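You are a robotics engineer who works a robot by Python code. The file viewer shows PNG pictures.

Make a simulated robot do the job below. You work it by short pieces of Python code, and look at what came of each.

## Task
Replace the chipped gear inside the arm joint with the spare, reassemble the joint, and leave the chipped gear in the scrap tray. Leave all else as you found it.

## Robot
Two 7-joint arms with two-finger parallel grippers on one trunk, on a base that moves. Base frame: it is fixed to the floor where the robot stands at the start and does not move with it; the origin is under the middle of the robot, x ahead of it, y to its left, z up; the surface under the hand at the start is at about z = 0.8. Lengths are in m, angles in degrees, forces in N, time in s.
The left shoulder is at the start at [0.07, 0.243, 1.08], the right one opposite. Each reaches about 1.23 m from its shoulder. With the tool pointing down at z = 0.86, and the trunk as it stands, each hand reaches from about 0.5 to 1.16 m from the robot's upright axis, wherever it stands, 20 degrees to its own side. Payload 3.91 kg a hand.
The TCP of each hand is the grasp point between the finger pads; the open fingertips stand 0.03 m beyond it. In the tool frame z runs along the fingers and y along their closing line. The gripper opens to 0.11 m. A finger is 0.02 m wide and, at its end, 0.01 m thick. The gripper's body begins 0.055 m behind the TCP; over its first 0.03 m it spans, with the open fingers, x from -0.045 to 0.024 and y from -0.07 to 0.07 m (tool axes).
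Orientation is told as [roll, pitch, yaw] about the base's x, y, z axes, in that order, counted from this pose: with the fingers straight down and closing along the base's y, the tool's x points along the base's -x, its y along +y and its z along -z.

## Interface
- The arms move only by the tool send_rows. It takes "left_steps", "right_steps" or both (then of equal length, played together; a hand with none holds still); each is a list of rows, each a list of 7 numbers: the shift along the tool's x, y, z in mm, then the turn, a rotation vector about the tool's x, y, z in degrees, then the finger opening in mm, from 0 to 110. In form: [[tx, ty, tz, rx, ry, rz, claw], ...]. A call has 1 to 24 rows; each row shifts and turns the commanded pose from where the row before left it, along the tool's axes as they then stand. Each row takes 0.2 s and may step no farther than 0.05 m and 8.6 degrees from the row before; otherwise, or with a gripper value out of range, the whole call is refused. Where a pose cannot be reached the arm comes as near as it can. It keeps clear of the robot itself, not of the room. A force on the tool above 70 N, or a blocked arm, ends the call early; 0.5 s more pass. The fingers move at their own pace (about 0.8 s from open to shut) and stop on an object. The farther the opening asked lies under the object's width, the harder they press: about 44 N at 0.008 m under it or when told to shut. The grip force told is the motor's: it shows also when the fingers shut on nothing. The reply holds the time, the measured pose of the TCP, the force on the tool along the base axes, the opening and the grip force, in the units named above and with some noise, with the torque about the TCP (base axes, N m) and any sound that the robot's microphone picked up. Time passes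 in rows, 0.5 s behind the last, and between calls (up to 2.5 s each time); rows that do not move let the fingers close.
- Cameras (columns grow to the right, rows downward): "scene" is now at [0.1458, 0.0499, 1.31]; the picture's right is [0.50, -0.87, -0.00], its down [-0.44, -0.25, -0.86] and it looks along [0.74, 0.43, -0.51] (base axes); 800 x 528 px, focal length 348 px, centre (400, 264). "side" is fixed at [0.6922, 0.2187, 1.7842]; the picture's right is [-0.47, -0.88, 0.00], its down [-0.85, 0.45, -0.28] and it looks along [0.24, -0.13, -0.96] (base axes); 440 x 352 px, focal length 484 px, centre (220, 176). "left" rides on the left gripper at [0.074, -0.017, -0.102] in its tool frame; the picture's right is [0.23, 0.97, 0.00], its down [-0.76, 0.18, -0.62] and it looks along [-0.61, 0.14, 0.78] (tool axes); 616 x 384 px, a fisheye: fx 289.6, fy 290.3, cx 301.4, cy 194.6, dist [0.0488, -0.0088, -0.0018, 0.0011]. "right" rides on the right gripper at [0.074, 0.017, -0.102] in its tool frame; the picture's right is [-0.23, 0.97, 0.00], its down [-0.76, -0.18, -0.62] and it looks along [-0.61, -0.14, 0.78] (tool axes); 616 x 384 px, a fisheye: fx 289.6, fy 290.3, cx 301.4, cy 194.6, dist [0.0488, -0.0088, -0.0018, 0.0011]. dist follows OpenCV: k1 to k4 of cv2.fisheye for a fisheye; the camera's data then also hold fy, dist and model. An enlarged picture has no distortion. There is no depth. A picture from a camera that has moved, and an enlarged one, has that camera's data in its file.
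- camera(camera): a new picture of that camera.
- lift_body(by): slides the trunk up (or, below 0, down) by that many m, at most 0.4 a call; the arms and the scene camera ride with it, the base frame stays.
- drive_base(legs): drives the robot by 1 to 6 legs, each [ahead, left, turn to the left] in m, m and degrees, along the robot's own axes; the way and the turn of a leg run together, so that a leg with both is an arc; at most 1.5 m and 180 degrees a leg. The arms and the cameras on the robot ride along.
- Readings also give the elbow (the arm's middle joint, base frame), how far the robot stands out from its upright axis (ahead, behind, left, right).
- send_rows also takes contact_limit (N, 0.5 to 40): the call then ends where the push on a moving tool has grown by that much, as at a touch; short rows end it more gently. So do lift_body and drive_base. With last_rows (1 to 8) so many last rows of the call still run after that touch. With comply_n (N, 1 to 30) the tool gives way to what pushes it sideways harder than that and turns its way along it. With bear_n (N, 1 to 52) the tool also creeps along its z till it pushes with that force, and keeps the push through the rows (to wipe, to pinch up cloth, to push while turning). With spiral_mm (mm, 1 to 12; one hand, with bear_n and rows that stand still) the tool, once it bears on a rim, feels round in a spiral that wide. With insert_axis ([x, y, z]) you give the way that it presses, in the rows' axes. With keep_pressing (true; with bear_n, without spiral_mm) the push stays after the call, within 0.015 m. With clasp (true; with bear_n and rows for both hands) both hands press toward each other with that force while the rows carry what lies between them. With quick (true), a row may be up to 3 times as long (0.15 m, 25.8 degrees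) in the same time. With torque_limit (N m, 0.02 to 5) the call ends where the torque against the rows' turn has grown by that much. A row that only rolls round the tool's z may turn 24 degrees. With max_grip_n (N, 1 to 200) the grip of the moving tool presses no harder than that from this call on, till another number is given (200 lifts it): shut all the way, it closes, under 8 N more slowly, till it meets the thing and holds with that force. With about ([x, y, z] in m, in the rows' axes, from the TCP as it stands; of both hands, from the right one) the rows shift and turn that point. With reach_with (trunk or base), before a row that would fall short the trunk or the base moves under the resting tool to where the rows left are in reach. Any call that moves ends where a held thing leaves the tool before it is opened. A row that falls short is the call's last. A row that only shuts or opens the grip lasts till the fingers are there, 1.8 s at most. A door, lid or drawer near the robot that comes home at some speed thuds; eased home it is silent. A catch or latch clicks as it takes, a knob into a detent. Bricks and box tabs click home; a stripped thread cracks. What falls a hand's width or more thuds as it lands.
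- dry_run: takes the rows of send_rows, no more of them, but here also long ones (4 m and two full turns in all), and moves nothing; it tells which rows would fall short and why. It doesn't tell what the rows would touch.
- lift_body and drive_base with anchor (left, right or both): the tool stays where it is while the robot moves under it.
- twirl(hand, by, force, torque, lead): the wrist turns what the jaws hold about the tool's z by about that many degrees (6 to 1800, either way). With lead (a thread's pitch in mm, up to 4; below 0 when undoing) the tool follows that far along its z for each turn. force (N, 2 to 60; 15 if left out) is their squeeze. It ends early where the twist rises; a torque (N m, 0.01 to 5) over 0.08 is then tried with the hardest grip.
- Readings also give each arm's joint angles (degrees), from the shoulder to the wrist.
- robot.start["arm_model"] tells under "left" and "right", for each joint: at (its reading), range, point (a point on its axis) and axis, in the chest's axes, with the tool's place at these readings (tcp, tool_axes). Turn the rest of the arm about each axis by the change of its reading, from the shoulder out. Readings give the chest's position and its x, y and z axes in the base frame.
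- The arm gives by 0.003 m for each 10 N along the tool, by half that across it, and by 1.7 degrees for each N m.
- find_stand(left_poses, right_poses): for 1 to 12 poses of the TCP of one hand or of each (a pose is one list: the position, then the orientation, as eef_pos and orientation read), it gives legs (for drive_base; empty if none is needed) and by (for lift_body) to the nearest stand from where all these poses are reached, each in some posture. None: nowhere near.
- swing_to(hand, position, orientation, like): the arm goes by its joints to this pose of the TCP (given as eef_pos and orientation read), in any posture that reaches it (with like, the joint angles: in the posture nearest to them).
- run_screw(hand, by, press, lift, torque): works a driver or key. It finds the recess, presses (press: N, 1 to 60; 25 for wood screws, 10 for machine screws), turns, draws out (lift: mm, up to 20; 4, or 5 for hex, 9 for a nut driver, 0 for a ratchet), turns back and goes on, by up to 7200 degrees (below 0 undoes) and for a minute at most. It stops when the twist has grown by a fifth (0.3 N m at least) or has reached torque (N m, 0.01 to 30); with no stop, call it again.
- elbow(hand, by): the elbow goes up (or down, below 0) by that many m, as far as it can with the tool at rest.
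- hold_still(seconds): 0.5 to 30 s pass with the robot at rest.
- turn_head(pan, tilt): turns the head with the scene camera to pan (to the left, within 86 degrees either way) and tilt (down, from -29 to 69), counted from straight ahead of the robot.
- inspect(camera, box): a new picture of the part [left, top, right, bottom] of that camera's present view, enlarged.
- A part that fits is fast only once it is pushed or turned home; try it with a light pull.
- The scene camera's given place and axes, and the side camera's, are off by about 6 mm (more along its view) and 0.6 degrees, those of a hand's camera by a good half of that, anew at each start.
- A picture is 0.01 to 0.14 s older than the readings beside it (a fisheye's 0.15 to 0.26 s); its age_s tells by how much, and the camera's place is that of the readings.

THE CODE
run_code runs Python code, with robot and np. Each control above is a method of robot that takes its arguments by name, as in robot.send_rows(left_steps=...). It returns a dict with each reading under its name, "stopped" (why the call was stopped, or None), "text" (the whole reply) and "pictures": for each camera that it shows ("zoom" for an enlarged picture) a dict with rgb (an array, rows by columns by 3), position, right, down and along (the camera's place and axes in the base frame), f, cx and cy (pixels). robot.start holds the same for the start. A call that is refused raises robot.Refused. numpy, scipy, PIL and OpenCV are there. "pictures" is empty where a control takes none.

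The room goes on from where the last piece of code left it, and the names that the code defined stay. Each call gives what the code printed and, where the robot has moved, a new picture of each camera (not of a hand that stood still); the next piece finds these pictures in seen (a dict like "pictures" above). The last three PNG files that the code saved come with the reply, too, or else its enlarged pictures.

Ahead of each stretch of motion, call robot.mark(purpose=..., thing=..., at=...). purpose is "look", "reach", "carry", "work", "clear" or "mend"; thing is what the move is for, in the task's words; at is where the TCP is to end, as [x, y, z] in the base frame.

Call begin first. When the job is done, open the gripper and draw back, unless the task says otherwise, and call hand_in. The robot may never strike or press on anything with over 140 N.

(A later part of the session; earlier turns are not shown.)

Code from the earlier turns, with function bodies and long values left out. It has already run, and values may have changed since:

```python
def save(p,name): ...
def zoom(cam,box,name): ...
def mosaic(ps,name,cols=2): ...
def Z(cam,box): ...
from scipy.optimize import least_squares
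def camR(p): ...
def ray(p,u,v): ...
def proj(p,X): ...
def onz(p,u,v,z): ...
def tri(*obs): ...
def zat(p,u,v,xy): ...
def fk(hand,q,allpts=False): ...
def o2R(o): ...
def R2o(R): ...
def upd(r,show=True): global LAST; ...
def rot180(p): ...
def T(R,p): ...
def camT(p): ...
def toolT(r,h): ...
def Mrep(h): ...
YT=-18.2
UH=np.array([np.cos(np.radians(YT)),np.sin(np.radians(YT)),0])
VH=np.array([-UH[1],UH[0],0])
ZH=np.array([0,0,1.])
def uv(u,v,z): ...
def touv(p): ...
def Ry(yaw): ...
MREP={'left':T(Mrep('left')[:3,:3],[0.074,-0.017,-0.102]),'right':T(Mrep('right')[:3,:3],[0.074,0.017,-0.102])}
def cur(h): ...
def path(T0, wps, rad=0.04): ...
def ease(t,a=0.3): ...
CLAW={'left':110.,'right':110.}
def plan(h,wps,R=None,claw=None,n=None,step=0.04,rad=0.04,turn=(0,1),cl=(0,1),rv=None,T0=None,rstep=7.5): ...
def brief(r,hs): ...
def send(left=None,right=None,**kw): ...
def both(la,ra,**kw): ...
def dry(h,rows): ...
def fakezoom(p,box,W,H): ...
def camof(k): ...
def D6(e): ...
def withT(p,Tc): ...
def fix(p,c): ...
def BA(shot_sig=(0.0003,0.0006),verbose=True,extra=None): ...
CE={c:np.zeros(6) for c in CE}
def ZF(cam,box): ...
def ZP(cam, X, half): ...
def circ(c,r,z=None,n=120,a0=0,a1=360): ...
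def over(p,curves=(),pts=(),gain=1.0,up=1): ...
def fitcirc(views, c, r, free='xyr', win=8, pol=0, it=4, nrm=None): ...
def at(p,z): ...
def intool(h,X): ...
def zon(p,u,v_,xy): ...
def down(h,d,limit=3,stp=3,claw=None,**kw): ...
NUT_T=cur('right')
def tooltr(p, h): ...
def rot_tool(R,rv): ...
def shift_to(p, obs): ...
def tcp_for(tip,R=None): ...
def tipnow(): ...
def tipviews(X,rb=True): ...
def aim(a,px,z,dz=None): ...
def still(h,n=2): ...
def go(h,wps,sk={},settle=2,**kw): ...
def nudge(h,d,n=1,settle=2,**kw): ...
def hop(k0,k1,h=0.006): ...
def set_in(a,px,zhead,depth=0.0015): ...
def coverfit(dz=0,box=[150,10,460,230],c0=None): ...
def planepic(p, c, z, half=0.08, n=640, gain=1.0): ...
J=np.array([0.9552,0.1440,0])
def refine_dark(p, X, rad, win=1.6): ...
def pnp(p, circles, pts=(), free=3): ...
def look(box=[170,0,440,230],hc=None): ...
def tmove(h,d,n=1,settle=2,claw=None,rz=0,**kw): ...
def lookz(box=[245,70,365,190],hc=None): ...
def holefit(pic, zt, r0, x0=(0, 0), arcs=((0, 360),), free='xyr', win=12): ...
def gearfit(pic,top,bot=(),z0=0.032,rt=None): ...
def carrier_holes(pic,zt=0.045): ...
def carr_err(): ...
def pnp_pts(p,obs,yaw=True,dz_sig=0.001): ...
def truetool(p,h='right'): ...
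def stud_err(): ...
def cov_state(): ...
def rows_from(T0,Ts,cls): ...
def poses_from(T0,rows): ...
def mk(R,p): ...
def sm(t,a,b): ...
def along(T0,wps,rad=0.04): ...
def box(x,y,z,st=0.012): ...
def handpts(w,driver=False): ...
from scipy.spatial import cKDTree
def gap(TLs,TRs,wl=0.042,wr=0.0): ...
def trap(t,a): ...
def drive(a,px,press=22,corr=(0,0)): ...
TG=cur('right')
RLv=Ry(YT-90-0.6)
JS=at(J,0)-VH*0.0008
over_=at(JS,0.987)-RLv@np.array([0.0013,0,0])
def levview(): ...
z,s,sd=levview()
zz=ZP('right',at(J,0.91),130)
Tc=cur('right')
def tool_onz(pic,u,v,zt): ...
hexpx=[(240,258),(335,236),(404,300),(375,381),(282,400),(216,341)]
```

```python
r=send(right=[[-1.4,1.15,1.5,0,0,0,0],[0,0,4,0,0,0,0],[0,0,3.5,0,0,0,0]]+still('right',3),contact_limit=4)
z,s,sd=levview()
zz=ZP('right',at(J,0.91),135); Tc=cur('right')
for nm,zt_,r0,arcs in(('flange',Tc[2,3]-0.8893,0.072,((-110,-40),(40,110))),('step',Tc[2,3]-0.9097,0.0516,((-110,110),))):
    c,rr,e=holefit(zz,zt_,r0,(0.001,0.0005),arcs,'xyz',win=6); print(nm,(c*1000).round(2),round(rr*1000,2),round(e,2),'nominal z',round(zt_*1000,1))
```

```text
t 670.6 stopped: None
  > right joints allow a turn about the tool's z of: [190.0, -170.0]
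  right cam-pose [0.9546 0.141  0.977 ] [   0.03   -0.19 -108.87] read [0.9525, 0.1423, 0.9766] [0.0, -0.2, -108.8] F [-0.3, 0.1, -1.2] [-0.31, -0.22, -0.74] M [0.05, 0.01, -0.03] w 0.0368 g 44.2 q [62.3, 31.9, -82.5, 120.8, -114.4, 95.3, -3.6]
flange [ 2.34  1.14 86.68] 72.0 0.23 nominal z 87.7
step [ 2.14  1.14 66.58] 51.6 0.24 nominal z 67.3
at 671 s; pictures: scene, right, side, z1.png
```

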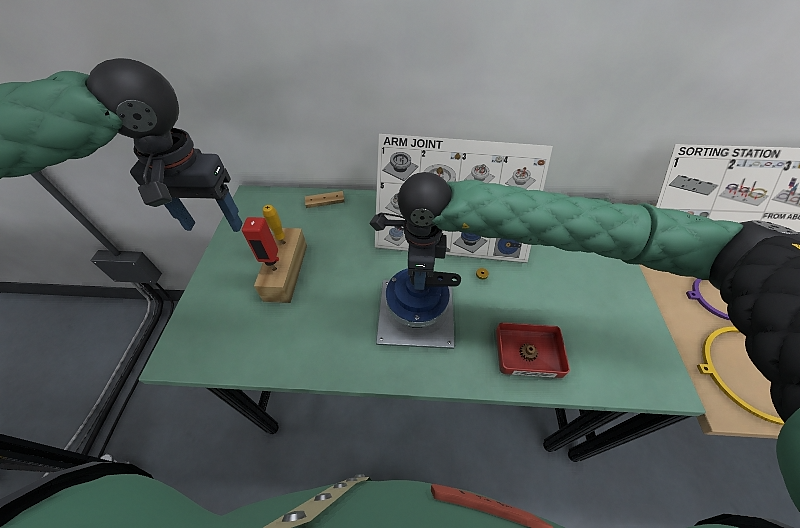

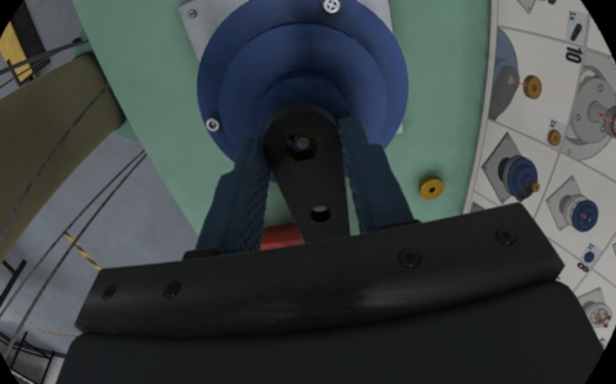

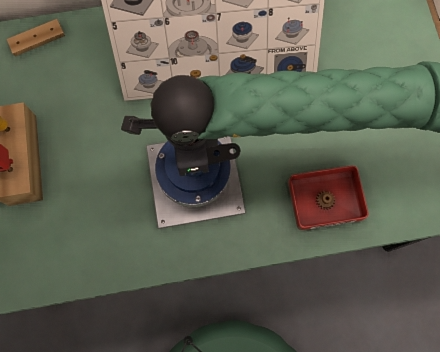

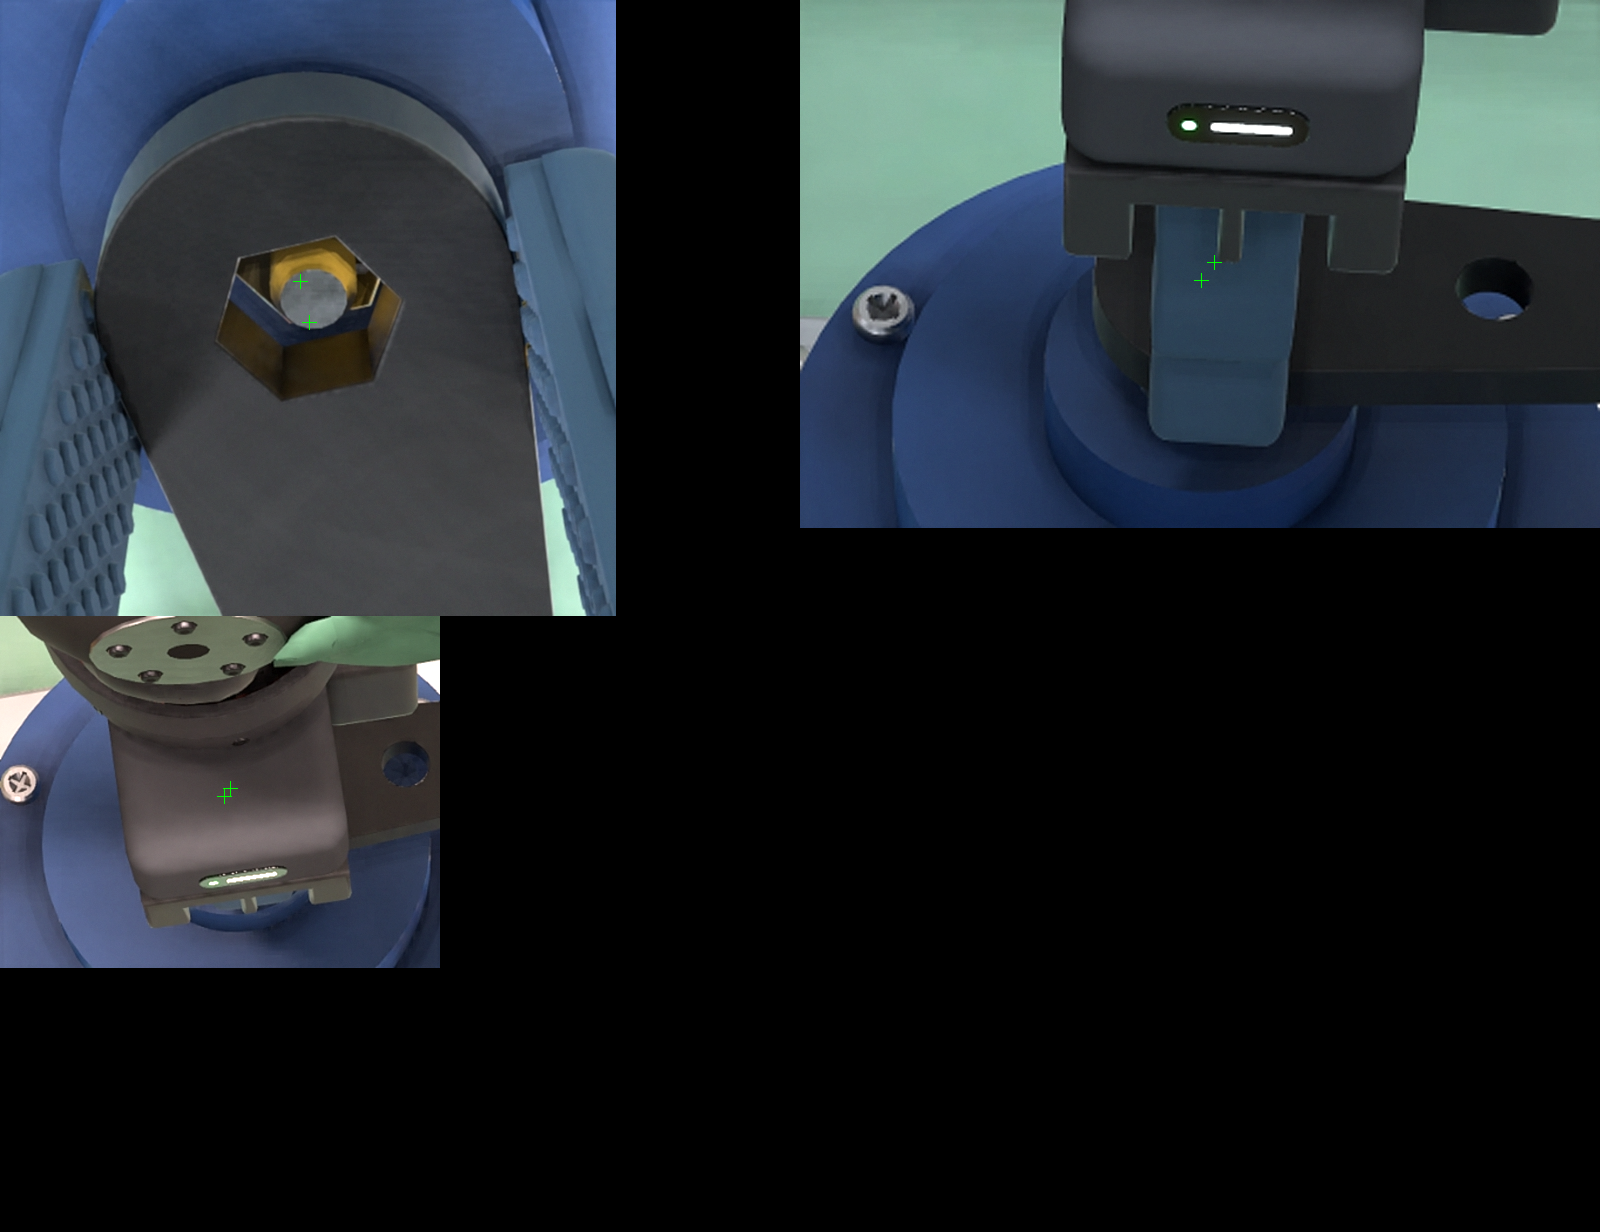

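```python
sp=tool_onz(z,313,299,0.0271)*1000; print(sp)
dx,dy=(sp[0]-1.2)*0.6,(sp[1]+0.05)*0.9
r=send(right=[[float(dx),float(dy),0.6,0,0,0,0]]+[[0,0,1.2,0,0,0,0]]*3+[[0,0,2.0,0,0,0,0]]*6,contact_limit=6)
z,s,sd=levview()
```

```text
[ 1.5556  0.4305 27.1   ]
t 673.2 stopped: stopped in row 10 (right hand): the force on the tool changed by as much as was asked; the commanded pose now lies on the row's line, as far along as the tool got
  > right joints allow a turn about the tool's z of: [190.0, -170.0]
  > stopped in row 10 (right hand): the force on the tool changed by as much as was asked; the commanded pose now lies on the row's line, as far along as the tool got
  right cam-pose [0.9561 0.1421 0.965 ] [   0.07   -0.16 -108.95] read [0.9551, 0.1415, 0.9658] [0.0, -0.2, -108.8] F [-0.3, 0.4, 1.1]  M [0.02, 0.01, 0.03] w 0.0368 g 44.3 q [61.8, 31.8, -83.0, 120.1, -115.2, 94.6, -4.0]
at 673 s; pictures: scene, right, side, z1.png
```

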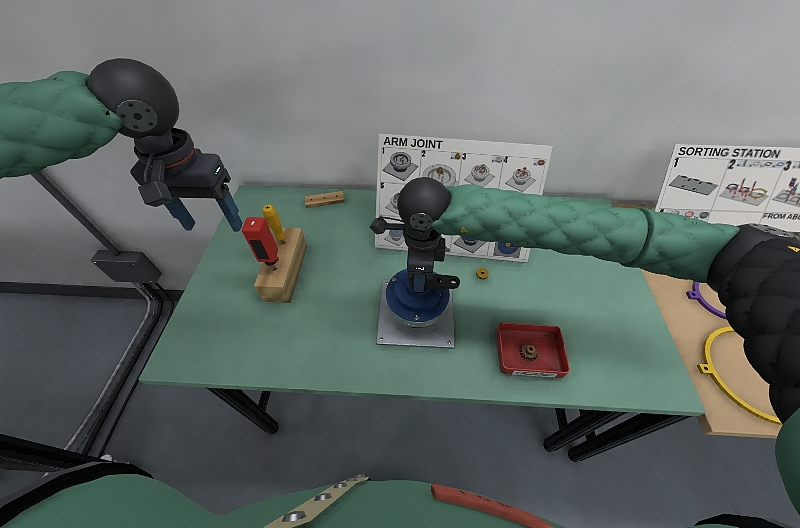

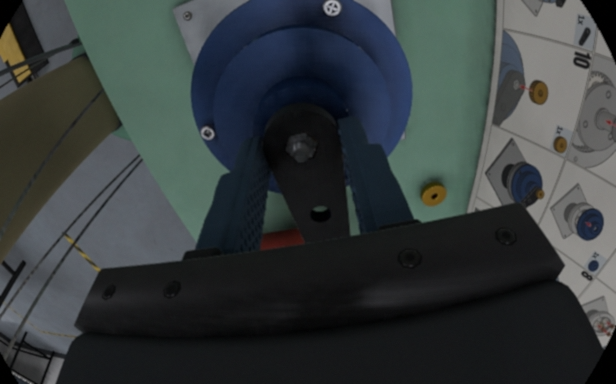

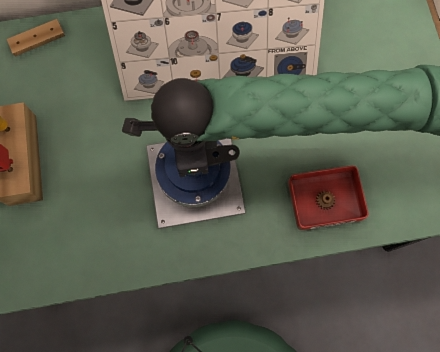

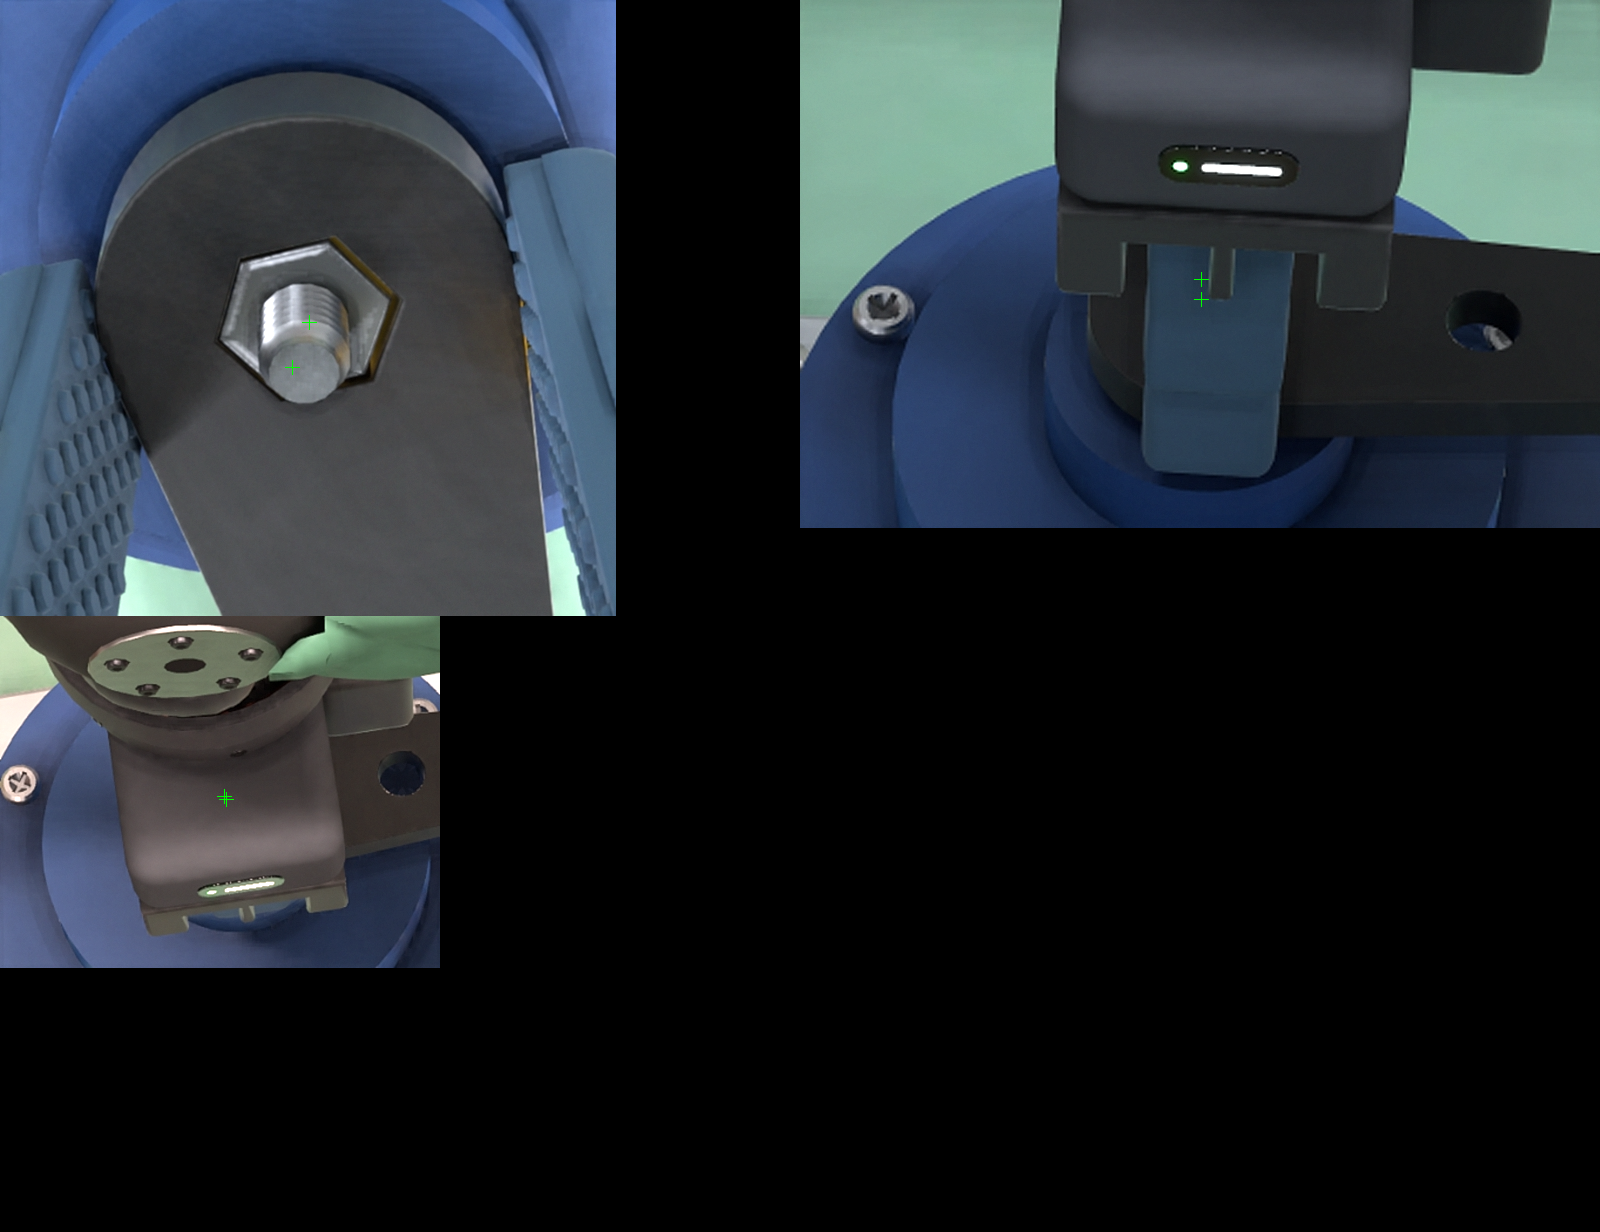

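```python
s=fix(robot.camera(camera='scene')['pictures']['scene'],'scene')
BLs=onz(s,375,247,0.802); BRs=onz(s,528,262,0.802); print(touv(BLs),touv(BRs))
e=(BRs-BLs)/np.linalg.norm(BRs-BLs); nrm=np.cross(ZH,e); nrm*=np.sign(nrm@UH)
def res(x): 
    d=x[0]*nrm+x[1]*ZH
    return np.r_[proj(s,BLs+d)-[379,134],proj(s,BRs+d)-[552,146]]
o=least_squares(res,[0.1,0.2]); print(o.x,o.fun)
NP=at(NUT_T[:3,3],0.815)
z=ZP('right',NP,22); sc=ZP('scene',NP,12); sd=ZP('side',NP,14)
mosaic([over(x,pts=[NP],gain=1.3) for x in(z,sc,sd)],'z1.png',2)
for vs in([(sc,0,360)],[(sd,0,360)],[(z,0,360)]):
    c,rr,e_=fitcirc(vs,NP,0.0157,'xyr',win=25); print(touv(c),rr,e_)
```

```text
[1.0653 0.5579 0.802 ] [1.0364 0.1364 0.802 ]
[0.1562 0.2557] [ 0.5605 -0.0121  0.3011  0.0968]
[0.9827 0.2655 0.815 ] 0.015595132628911854 0.5221789649591215
[0.9855 0.2651 0.815 ] 0.016128516784989957 3.022987616910556
[0.9845 0.2673 0.815 ] 0.015472725477578232 0.6282195924598901
at 673 s; pictures: z1.png
```

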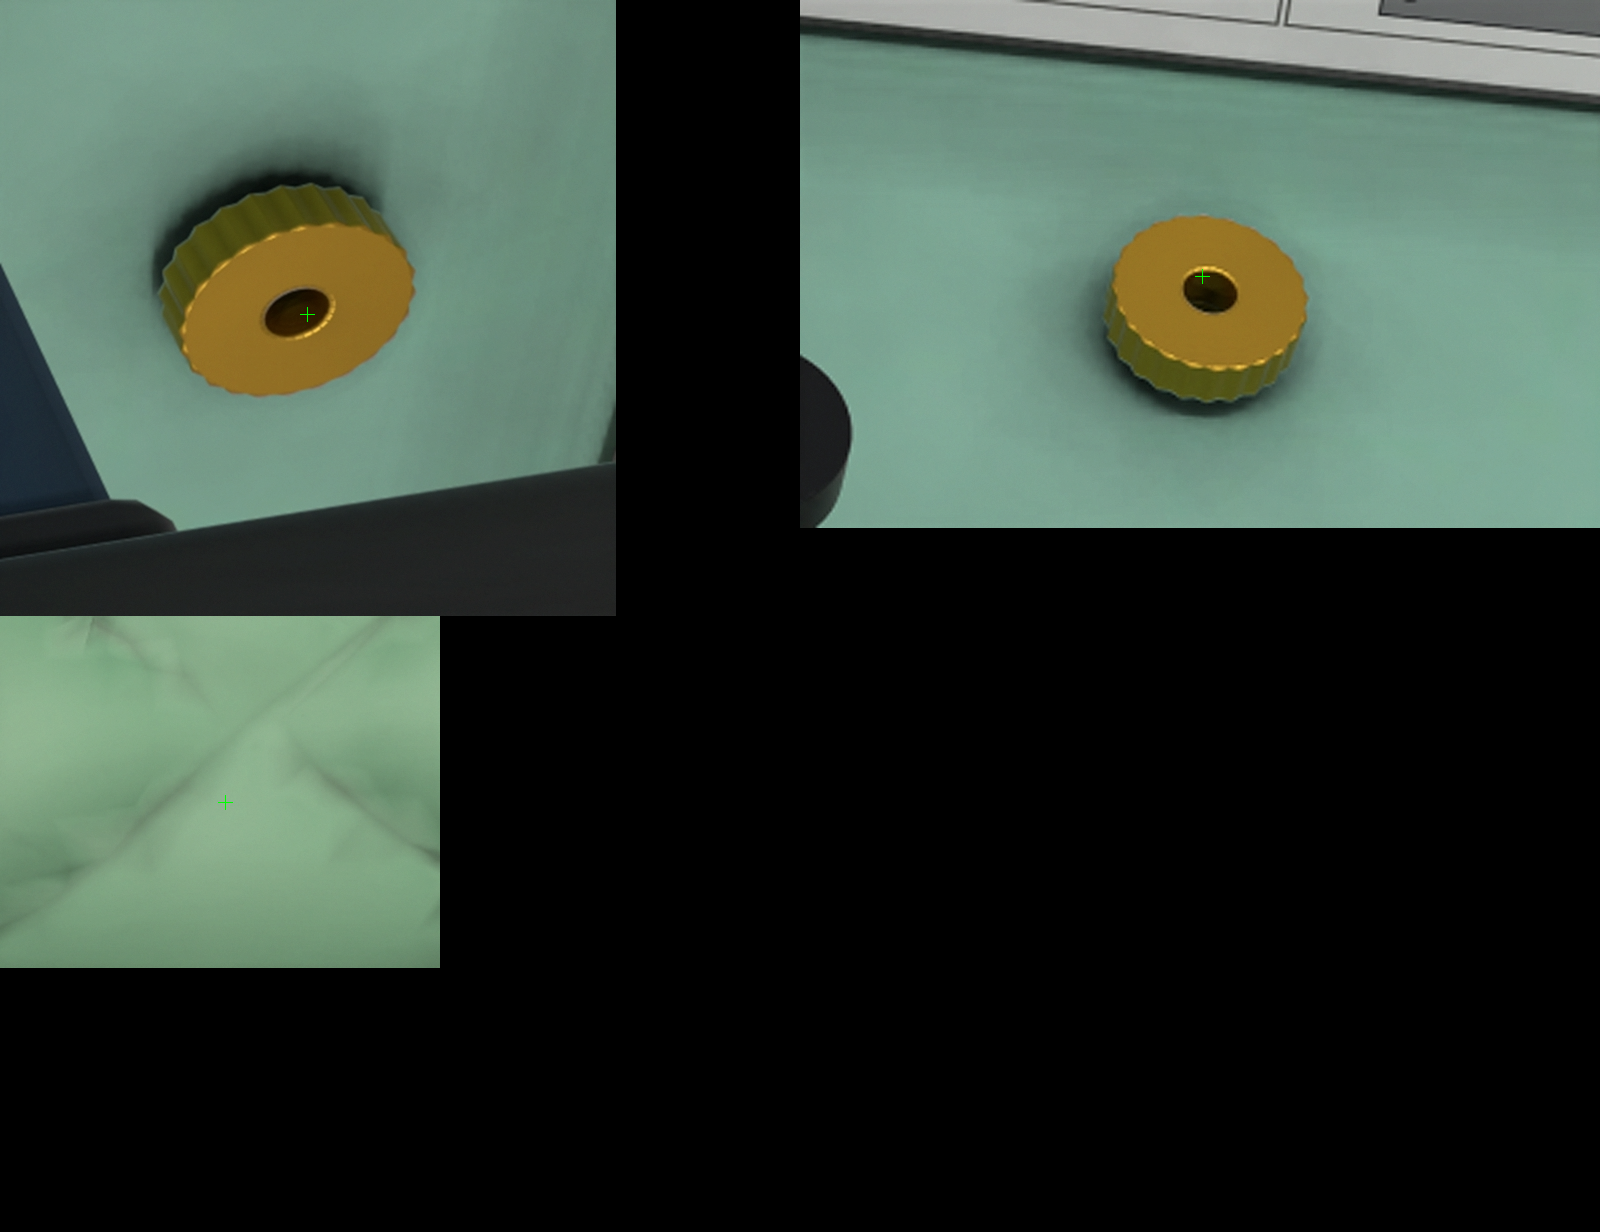

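```python
NP=uv(0.984,0.2665,0.815); RN=Ry(YT-5)
TR0=cur('right')
robot.mark(purpose='clear',thing='lever',at=[float(x) for x in at(TR0[:3,3],1.0)])
CLAW['right']=48
r=send(right=[[0,0,0,0,0,0,48]])
wps=[at(TR0[:3,3],1.015),at(NP,1.0),at(NP,0.852)]
rows=plan('right',wps,R=RN,rad=[0.025,0.06],step=0.035,turn=(0.12,0.85),rstep=8.4); print(len(rows))
Ts=poses_from(TR0,rows)
lev=np.vstack([np.array([uv(0.8625+du,0.435-dv,z_) for du in(-.019,0,.019) for dv in np.arange(-.02,.091,.005) for z_ in(.925,.941)]),[at(J,0.949)]])
print([int(cKDTree(handpts(0.048)@x[:3,:3].T+x[:3,3]).query(lev)[0].min()*1000) for x in Ts])
robot.mark(purpose='reach',thing='knurled nut',at=[float(x) for x in at(NP,0.8355)])
r=send(right=rows+still('right',min(3,24-len(rows))))
z=ZP('right',NP,60); Tc=cur('right')
for free in('xyr',):
    print(holefit(z,Tc[2,3]-0.815,0.0156,(0,0),((0,360),),free,win=20))
s=ZP('scene',at(J,0.94)-VH*0.03,35)
mosaic([over(z,pts=[NP],gain=1.3),over(s,gain=1.4)],'z1.png',2)
```

```text
t 674.0 stopped: None
  > right joints allow a turn about the tool's z of: [190.0, -170.0]
  right cam-pose [0.9562 0.1419 0.9646] [   0.07   -0.18 -108.97] read [0.9552, 0.1413, 0.9654] [0.0, -0.2, -108.8] F [-0.4, 0.1, 0.6] [-0.04, 0.22, 0.2] M [0.04, 0.02, 0.01] w 0.048 g 0.0 q [61.7, 31.8, -83.0, 120.1, -115.2, 94.6, -4.0]
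20
[5, 4, 14, 29, 37, 41, 39, 37, 44, 67, 92, 107, 104, 78, 59, 43, 33, 29, 29, 29]
t 678.7 stopped: None
  > right joints allow a turn about the tool's z of: [320.0, -60.0]
  right cam-pose [ 1.0186 -0.0552  0.8537] [ -0.08  -0.05 -23.51] read [1.0165, -0.0545, 0.8541] [-0.1, 0.0, -23.3] F [-0.5, 0.0, -0.6] [0.1, -0.21, 0.11] M [0.0, 0.0, -0.01] w 0.048 g 0.0 q [63.7, 43.4, -90.4, 104.8, -114.0, 77.2, -111.0]
(array([-0.0009, -0.0003,  0.0387]), np.float64(0.015587381649845999), 1.5074510653388713)
at 679 s; pictures: scene, right, side, z1.png
```

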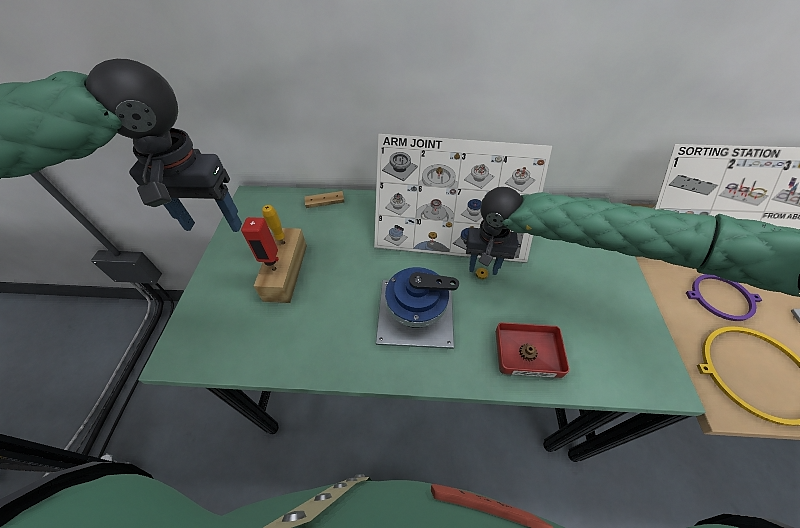

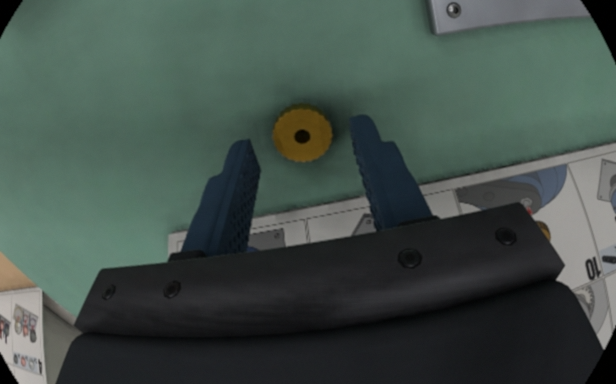

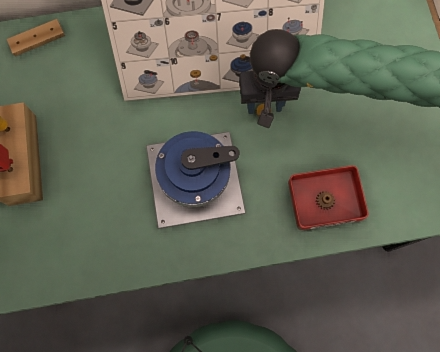

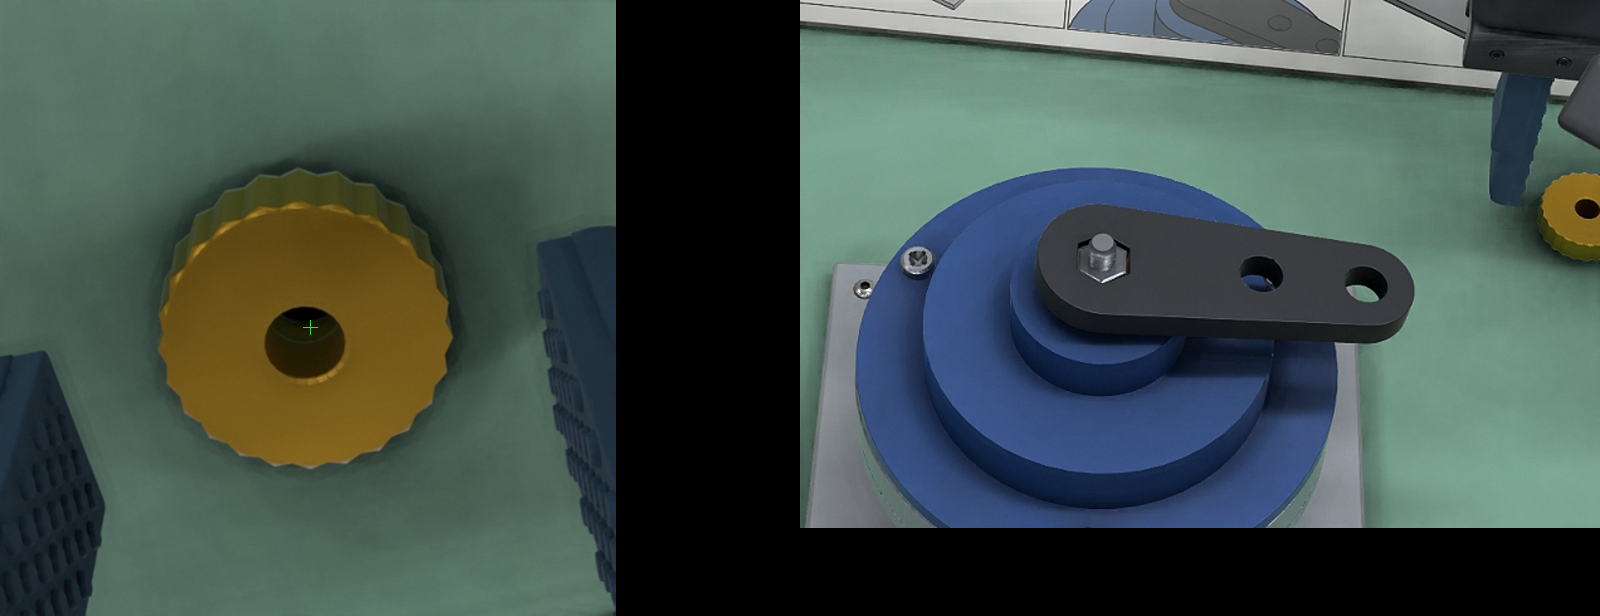

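```python
tips=[(160,348),(451,337),(309,468),(274,466),(346,463),(167,385),(446,374),(185,418),(430,409),(211,443),(381,448),(241,459),(409,432),(163,310),(448,300)]
def nutfit(pic,tips,r0=0.016,z0=0.038):
    def res(x):
        P=np.array([tool_onz(pic,*p,x[2]) for p in tips]); return (np.linalg.norm(P[:,:2]-x[:2],axis=1)-r0)*1000
    o=least_squares(res,[0,0,z0],x_scale=.001); return o.x*1000,np.abs(o.fun).mean()
print(nutfit(z,tips),tool_onz(z,305,343,0.038)*1000)
r=send(right=[[-0.5,-0.2,6,0,0,0,48],[0,0,8,0,0,0,48],[0,0,4.5,0,0,0,48],[0,0,0,0,0,0,0],[0,0,0,0,0,0,0]])
Tc=cur('right'); z=ZP('right',NP,60); NUTPIC=z
print(holefit(z,Tc[2,3]-0.815,0.0156,(0,0),((0,360),),'xyr',win=20))
mosaic([over(z,gain=1.3)],'z1.png',1)
```

```text
(array([-1.4346, -0.433 , 39.5205]), np.float64(0.1912814465657534)) [-0.4198 -0.1823 38.    ]
t 680.5 stopped: None
  > right joints allow a turn about the tool's z of: [320.0, -60.0]
  right cam-pose [ 1.018  -0.0526  0.8339] [  0.18   0.14 -23.47] read [1.0172, -0.0535, 0.8342] [0.1, 0.2, -23.3] F [0.2, -0.9, 0.4] [-0.26, -0.49, -0.12] M [-0.04, -0.01, -0.03] w 0.0298 g 44.0 q [62.5, 42.8, -90.8, 103.4, -114.8, 75.8, -111.4]
(array([-0.0019, -0.    ,  0.0189]), np.float64(0.015618193730203941), 1.5056869890709486)
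at 681 s; pictures: scene, right, side, z1.png
```

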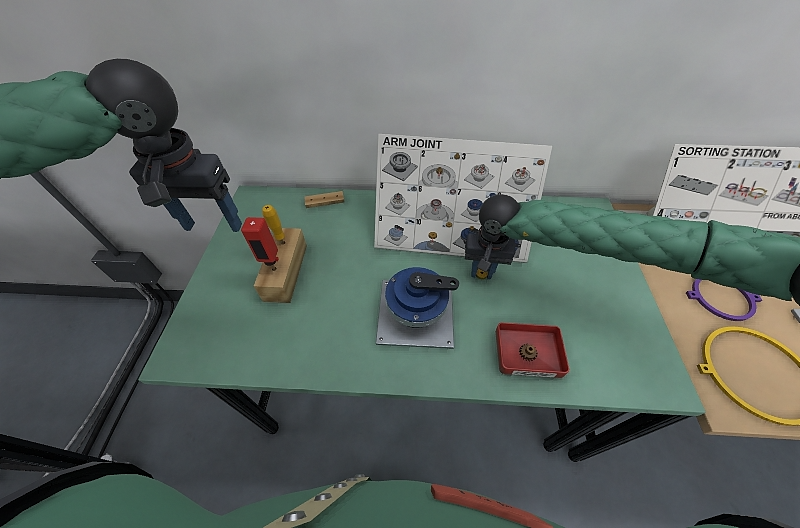

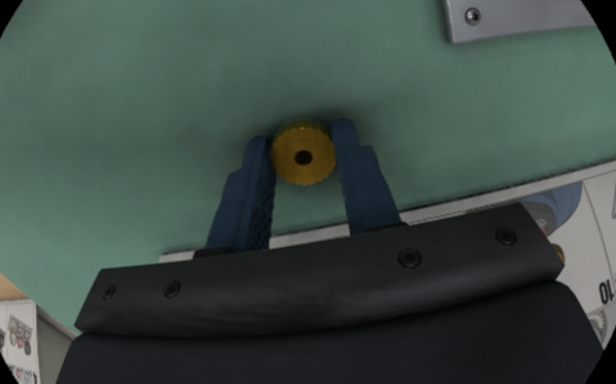

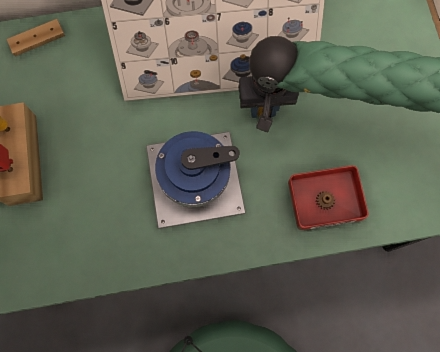

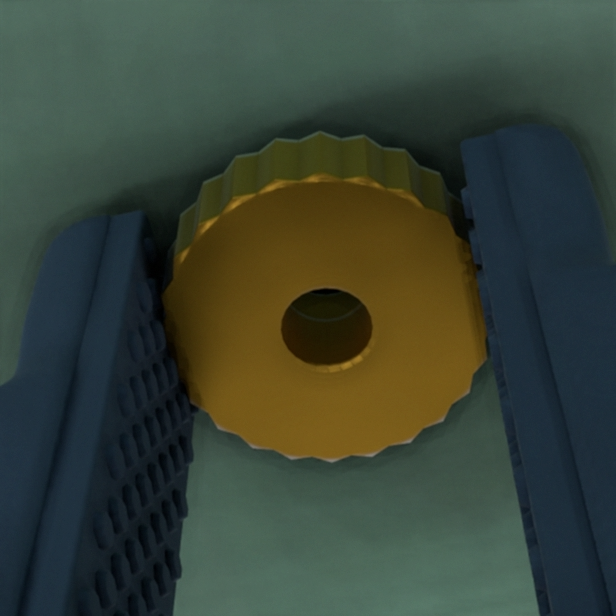

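```python
tips=[(331,462),(291,460),(373,457),(253,449),(410,443),(219,429),(444,421),(470,393),(192,403),(486,361),(162,295),(321,174),(362,177),(280,180)]
print(nutfit(z,tips,z0=0.02),holefit(z,0.0193,0.0047,(-0.002,0),((0,360),),'xyr',win=8))
for cam,h in(('scene',40),('side',42)):
    p=ZP(cam,at(J,0.92),h); p2=ZP(cam,at(J,0.949),10)
    c1,r1,e1=fitcirc([(p,60,250)],at(J,0.9097),0.0516,'xyr',win=8)
    c0,r0,e0=fitcirc([(p,60,250)],at(J,0.8893),0.072,'xyr',win=8)
    c2,r2,e2=fitcirc([(p2,0,360)],at(J,0.949)-VH*0.0007,0.003,'xyr',win=12)
    print(cam,'step',(touv(c1-at(J,0))*1000).round(2),round(r1*1000,2),round(e1,2),'flange',(touv(c0-at(J,0))*1000).round(2),round(r0*1000,2),round(e0,2),'stud',(touv(c2-at(J,0))*1000).round(2),round(r2*1000,2),round(e2,2))
    if cam=='scene': A_=over(p2,pts=[c2],gain=1.3)
    else: B_=over(p2,pts=[c2],gain=1.3)
mosaic([A_,B_],'z1.png',2)
```

```text
(array([-1.9987, -0.049 , 18.9717]), np.float64(0.03682515633170626)) (array([-0.0021, -0.0001,  0.0193]), np.float64(0.004360984221517424), 0.24954045322757643)
scene step [  0.1   -1.28 909.7 ] 51.47 0.01 flange [ -2.75  -1.   889.3 ] 71.83 0.49 stud [  0.32  -1.07 949.  ] 2.97 0.24
side step [  0.68  -1.06 909.7 ] 51.46 0.03 flange [  0.14  -1.17 889.3 ] 72.15 0.27 stud [  0.56  -0.83 949.  ] 2.97 0.25
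at 681 s; pictures: z1.png
```

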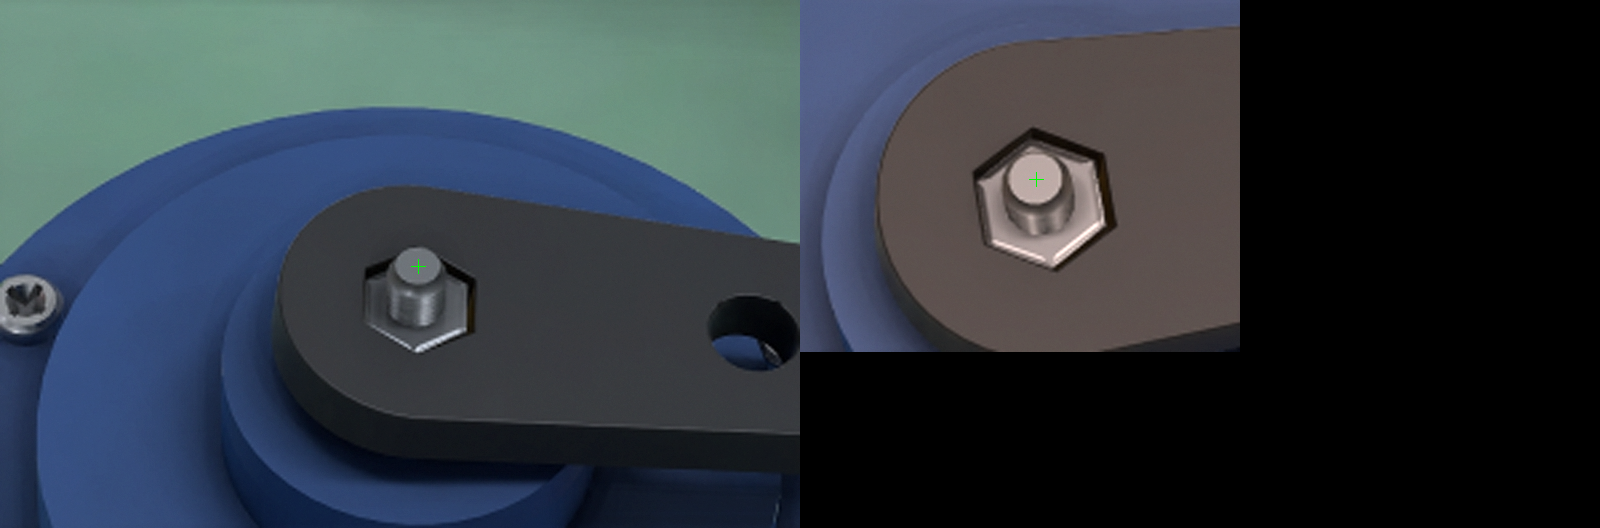

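```python
NO=np.array([-0.0019,-0.00005,0.0186]); RN=Ry(YT+45)
ST=at(J,0.949)+UH*0.0003-VH*0.001
TR0=cur('right'); end=at(ST-RN@np.r_[NO[:2],0],0.9865)
robot.mark(purpose='carry',thing='knurled nut, onto the stud',at=[float(x) for x in at(end,0.982)])
rows=plan('right',[at(TR0[:3,3],1.005),at(end,1.005),end],R=RN,rad=[0.06,0.016],step=0.035,turn=(0.2,0.9)); print(len(rows))
print(robot.dry_run(right_steps=rows)['text'])
r=send(right=rows+still('right',3))
def coverfit(x0=(-0.002,0)):
    Tc=cur('right'); zz=ZP('right',at(J,0.91),135); out=[]
    for nm,zt_,r0,arcs in(('flange',Tc[2,3]-0.8893,0.072,ARC_F),('step',Tc[2,3]-0.9097,0.0516,ARC_S)):
        c,rr,e=holefit(zz,zt_,r0,x0,arcs,'xyz',win=9); print(nm,(c*1000).round(2),round(e,2),'nominal z',round(zt_*1000,1)); out.append((c,r0))
    q=withT(zz,MREP['right']@D6(CE['right']))
    im=over(zz,gain=1.4)
    for c,r0 in out:
        for u_,v_ in proj(q,circ(c,r0,n=90,a0=0,a1=360)):
            if 0<=u_<616 and 0<=v_<616: im[int(v_),int(u_)]=(255,255,0)
    return out,im,zz
ARC_F=((-125,-85),(5,60),(90,115)); ARC_S=((-120,-90),(5,115))
out,im,zz=coverfit()
s=ZP('scene',at(J,0.95),20)
mosaic([im,over(s,gain=1.4)],'z1.png',2)
```

```text
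15
every row is in reach
t 684.2 stopped: None
  > right joints allow a turn about the tool's z of: [320.0, -40.0]
  right cam-pose [0.9506 0.1406 0.9875] [-0.    0.07 26.94] read [0.9506, 0.14, 0.9877] [-0.1, 0.2, 27.0] F [0.5, -0.2, -0.6] [0.01, -0.22, -0.62] M [0.03, -0.02, 0.01] w 0.0298 g 43.7 q [72.4, 32.6, -92.5, 121.7, -109.4, 87.7, -135.8]
flange [-3.47 -0.37 96.32] 1.02 nominal z 98.2
step [-4.7  -0.07 78.55] 1.22 nominal z 77.8
at 684 s; pictures: scene, right, side, z1.png
```

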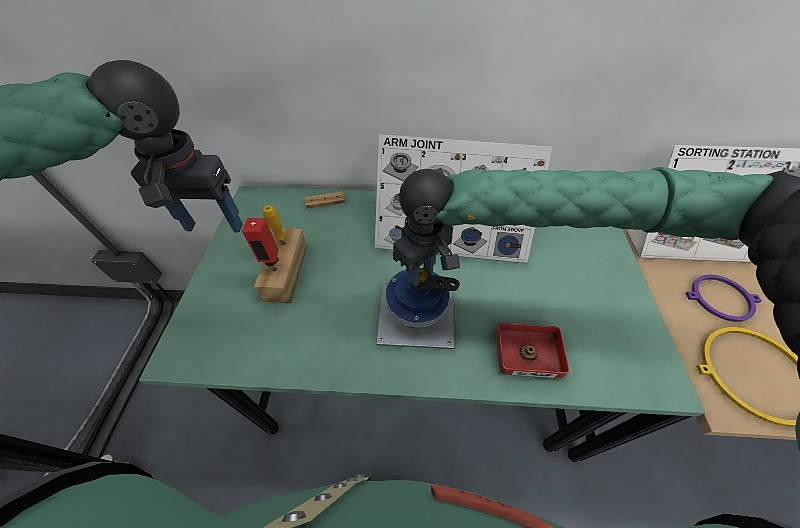

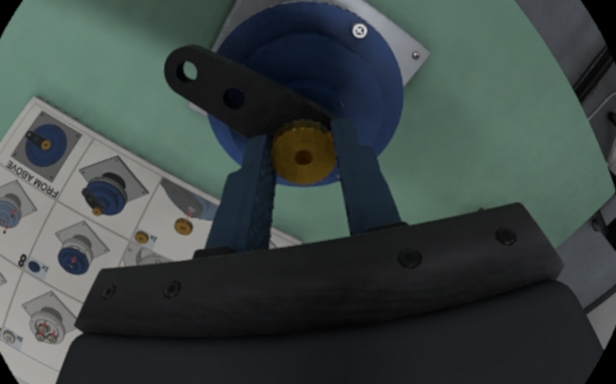

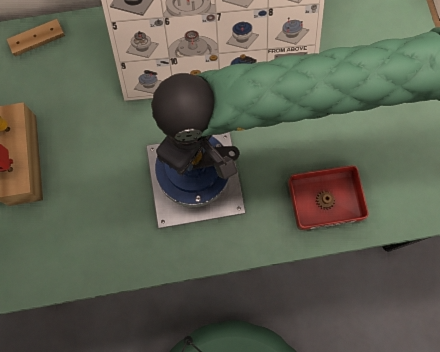

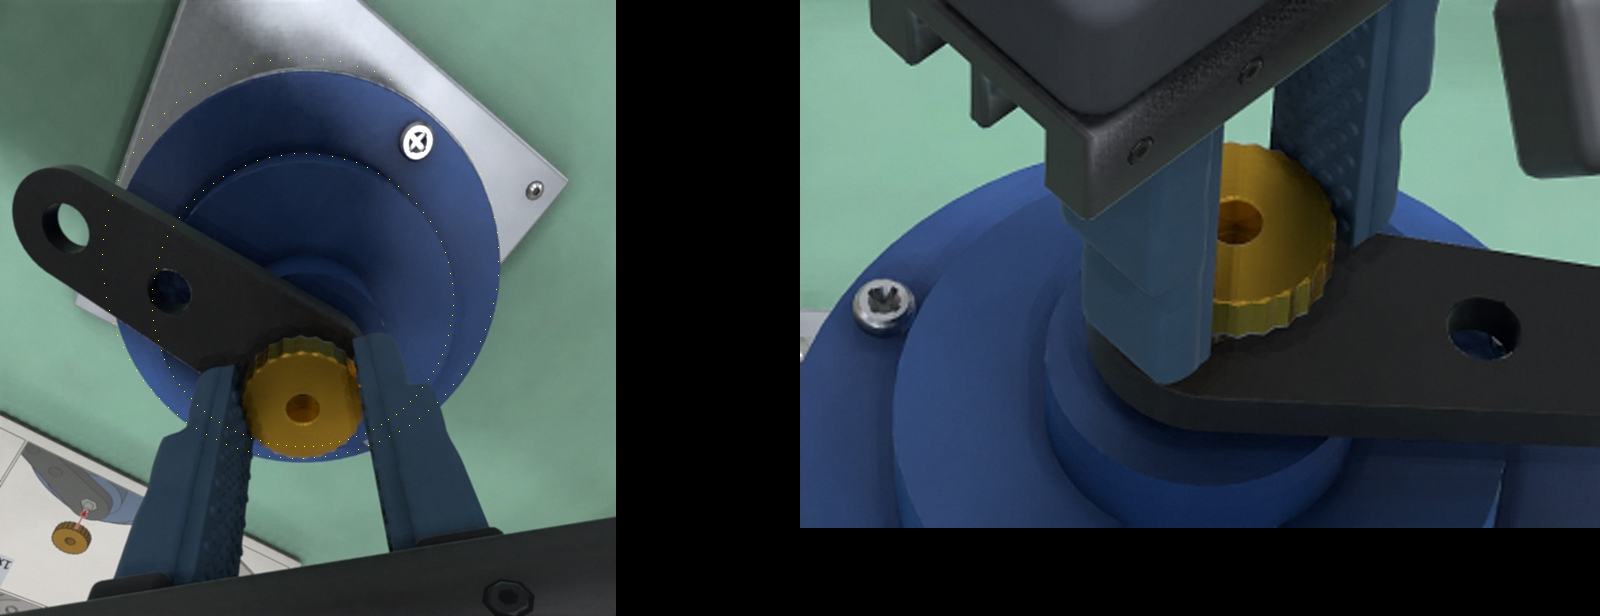

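```python
ARC_F=((-30,20),(40,115),(-112,-88),(168,190)); ARC_S=((-25,100),)
out,im,zz=coverfit((-0.007,0.003))
c=out[0][0]
out,im,zz=coverfit(tuple(c[:2]))
s=ZP('scene',at(J,0.92),40); Tc=cur('right')
c1,r1,e1=fitcirc([(s,100,230)],at(J,0.9097),0.0516,'xy',win=8)
s2=ZP('scene',at(J,0.968),14)
c2,r2,e2=fitcirc([(s2,190,400)],(Tc@np.r_[NO,1])[:3],0.0044,'xy',win=14)
print('scene: nut - step (uv mm)',touv(c2-c1)*1000,e1,e2,'in tool',Tc[:3,:3].T@(c1-c2)*1000)
mosaic([im,over(s2,pts=[c2],gain=1.4)],'z1.png',2)
```

```text
flange [-6.86  0.44 97.35] 0.23 nominal z 98.2
step [-6.73  0.41 93.92] 0.34 nominal z 77.8
flange [-6.86  0.44 97.24] 0.24 nominal z 98.2
step [-7.    0.17 96.85] 0.37 nominal z 77.8
scene: nut - step (uv mm) [-4.1333 -3.4343 59.2038] 0.2544919371285074 0.2806054546359347 in tool [-5.4261 -0.5026 59.1969]
at 684 s; pictures: z1.png
```

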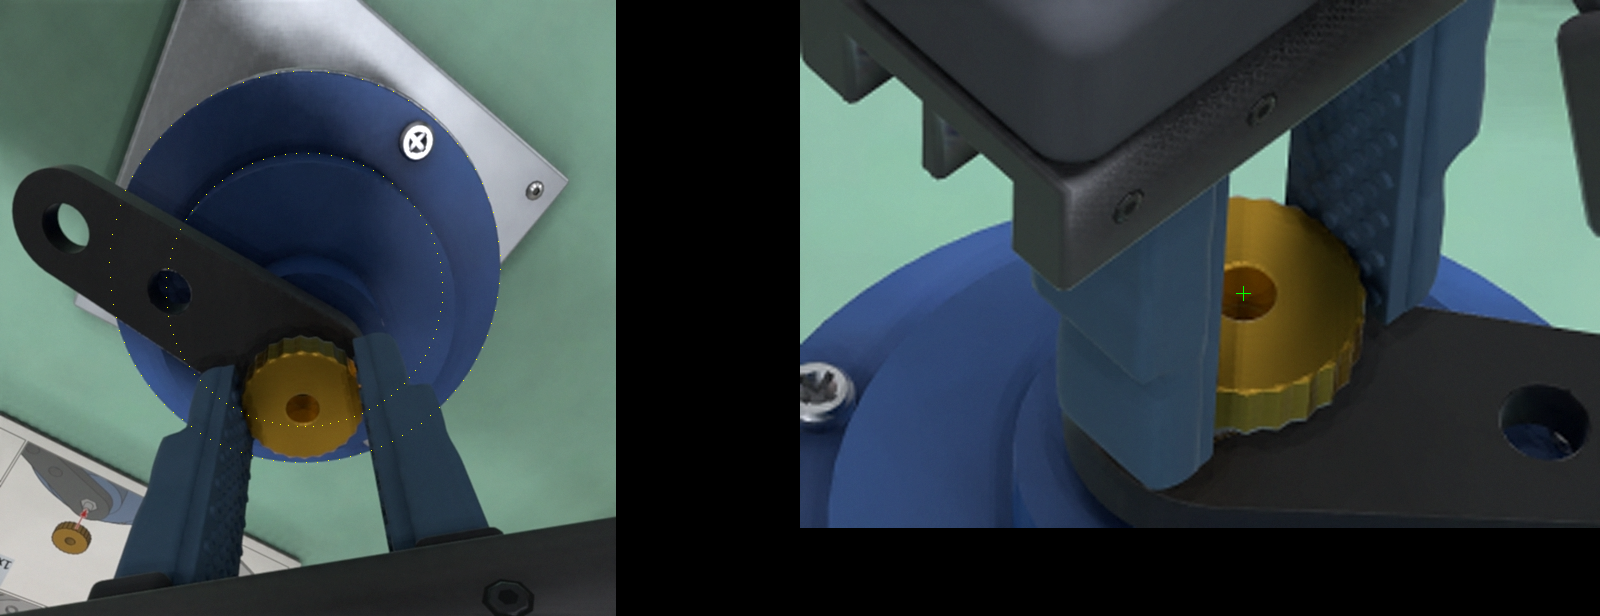

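```python
r=send(right=[[-2.6,0.15,0.6,0,0,0,0],[-1.9,0.15,1.2,0,0,0,0]]+still('right',3))
ARC_S=((40,110),)
def flange(x0):
    Tc=cur('right'); zz=ZP('right',at(J,0.91),135)
    c,rr,e=holefit(zz,Tc[2,3]-0.8903,0.072,x0,ARC_F,'xyz',win=8); print('flange',(c*1000).round(2),round(e,2),'offset of axis from nut',((c-NO)*1000).round(2)[:2],'gap',round(c[2]*1000-59.7-33.6,1),R2o(Tc[:3,:3]).round(2)); return c,zz
c,zz=flange((-0.002,0))
```

```text
t 685.3 stopped: None
  > right joints allow a turn about the tool's z of: [320.0, -40.0]
  right cam-pose [0.9548 0.1416 0.9852] [ 0.06  0.05 26.96] read [0.9542, 0.1421, 0.9848] [-0.1, 0.2, 26.9] F [0.2, -0.3, -0.8] [-0.11, 0.14, -0.41] M [0.0, 0.02, 0.05] w 0.0298 g 43.9 q [72.3, 32.2, -92.5, 121.0, -109.5, 87.6, -136.0]
flange [-1.59  1.05 95.03] 0.25 offset of axis from nut [0.31 1.1 ] gap 1.7 [ 0.06  0.05 26.96]
at 685 s; pictures: scene, right, side, 1252_zoom.png
```

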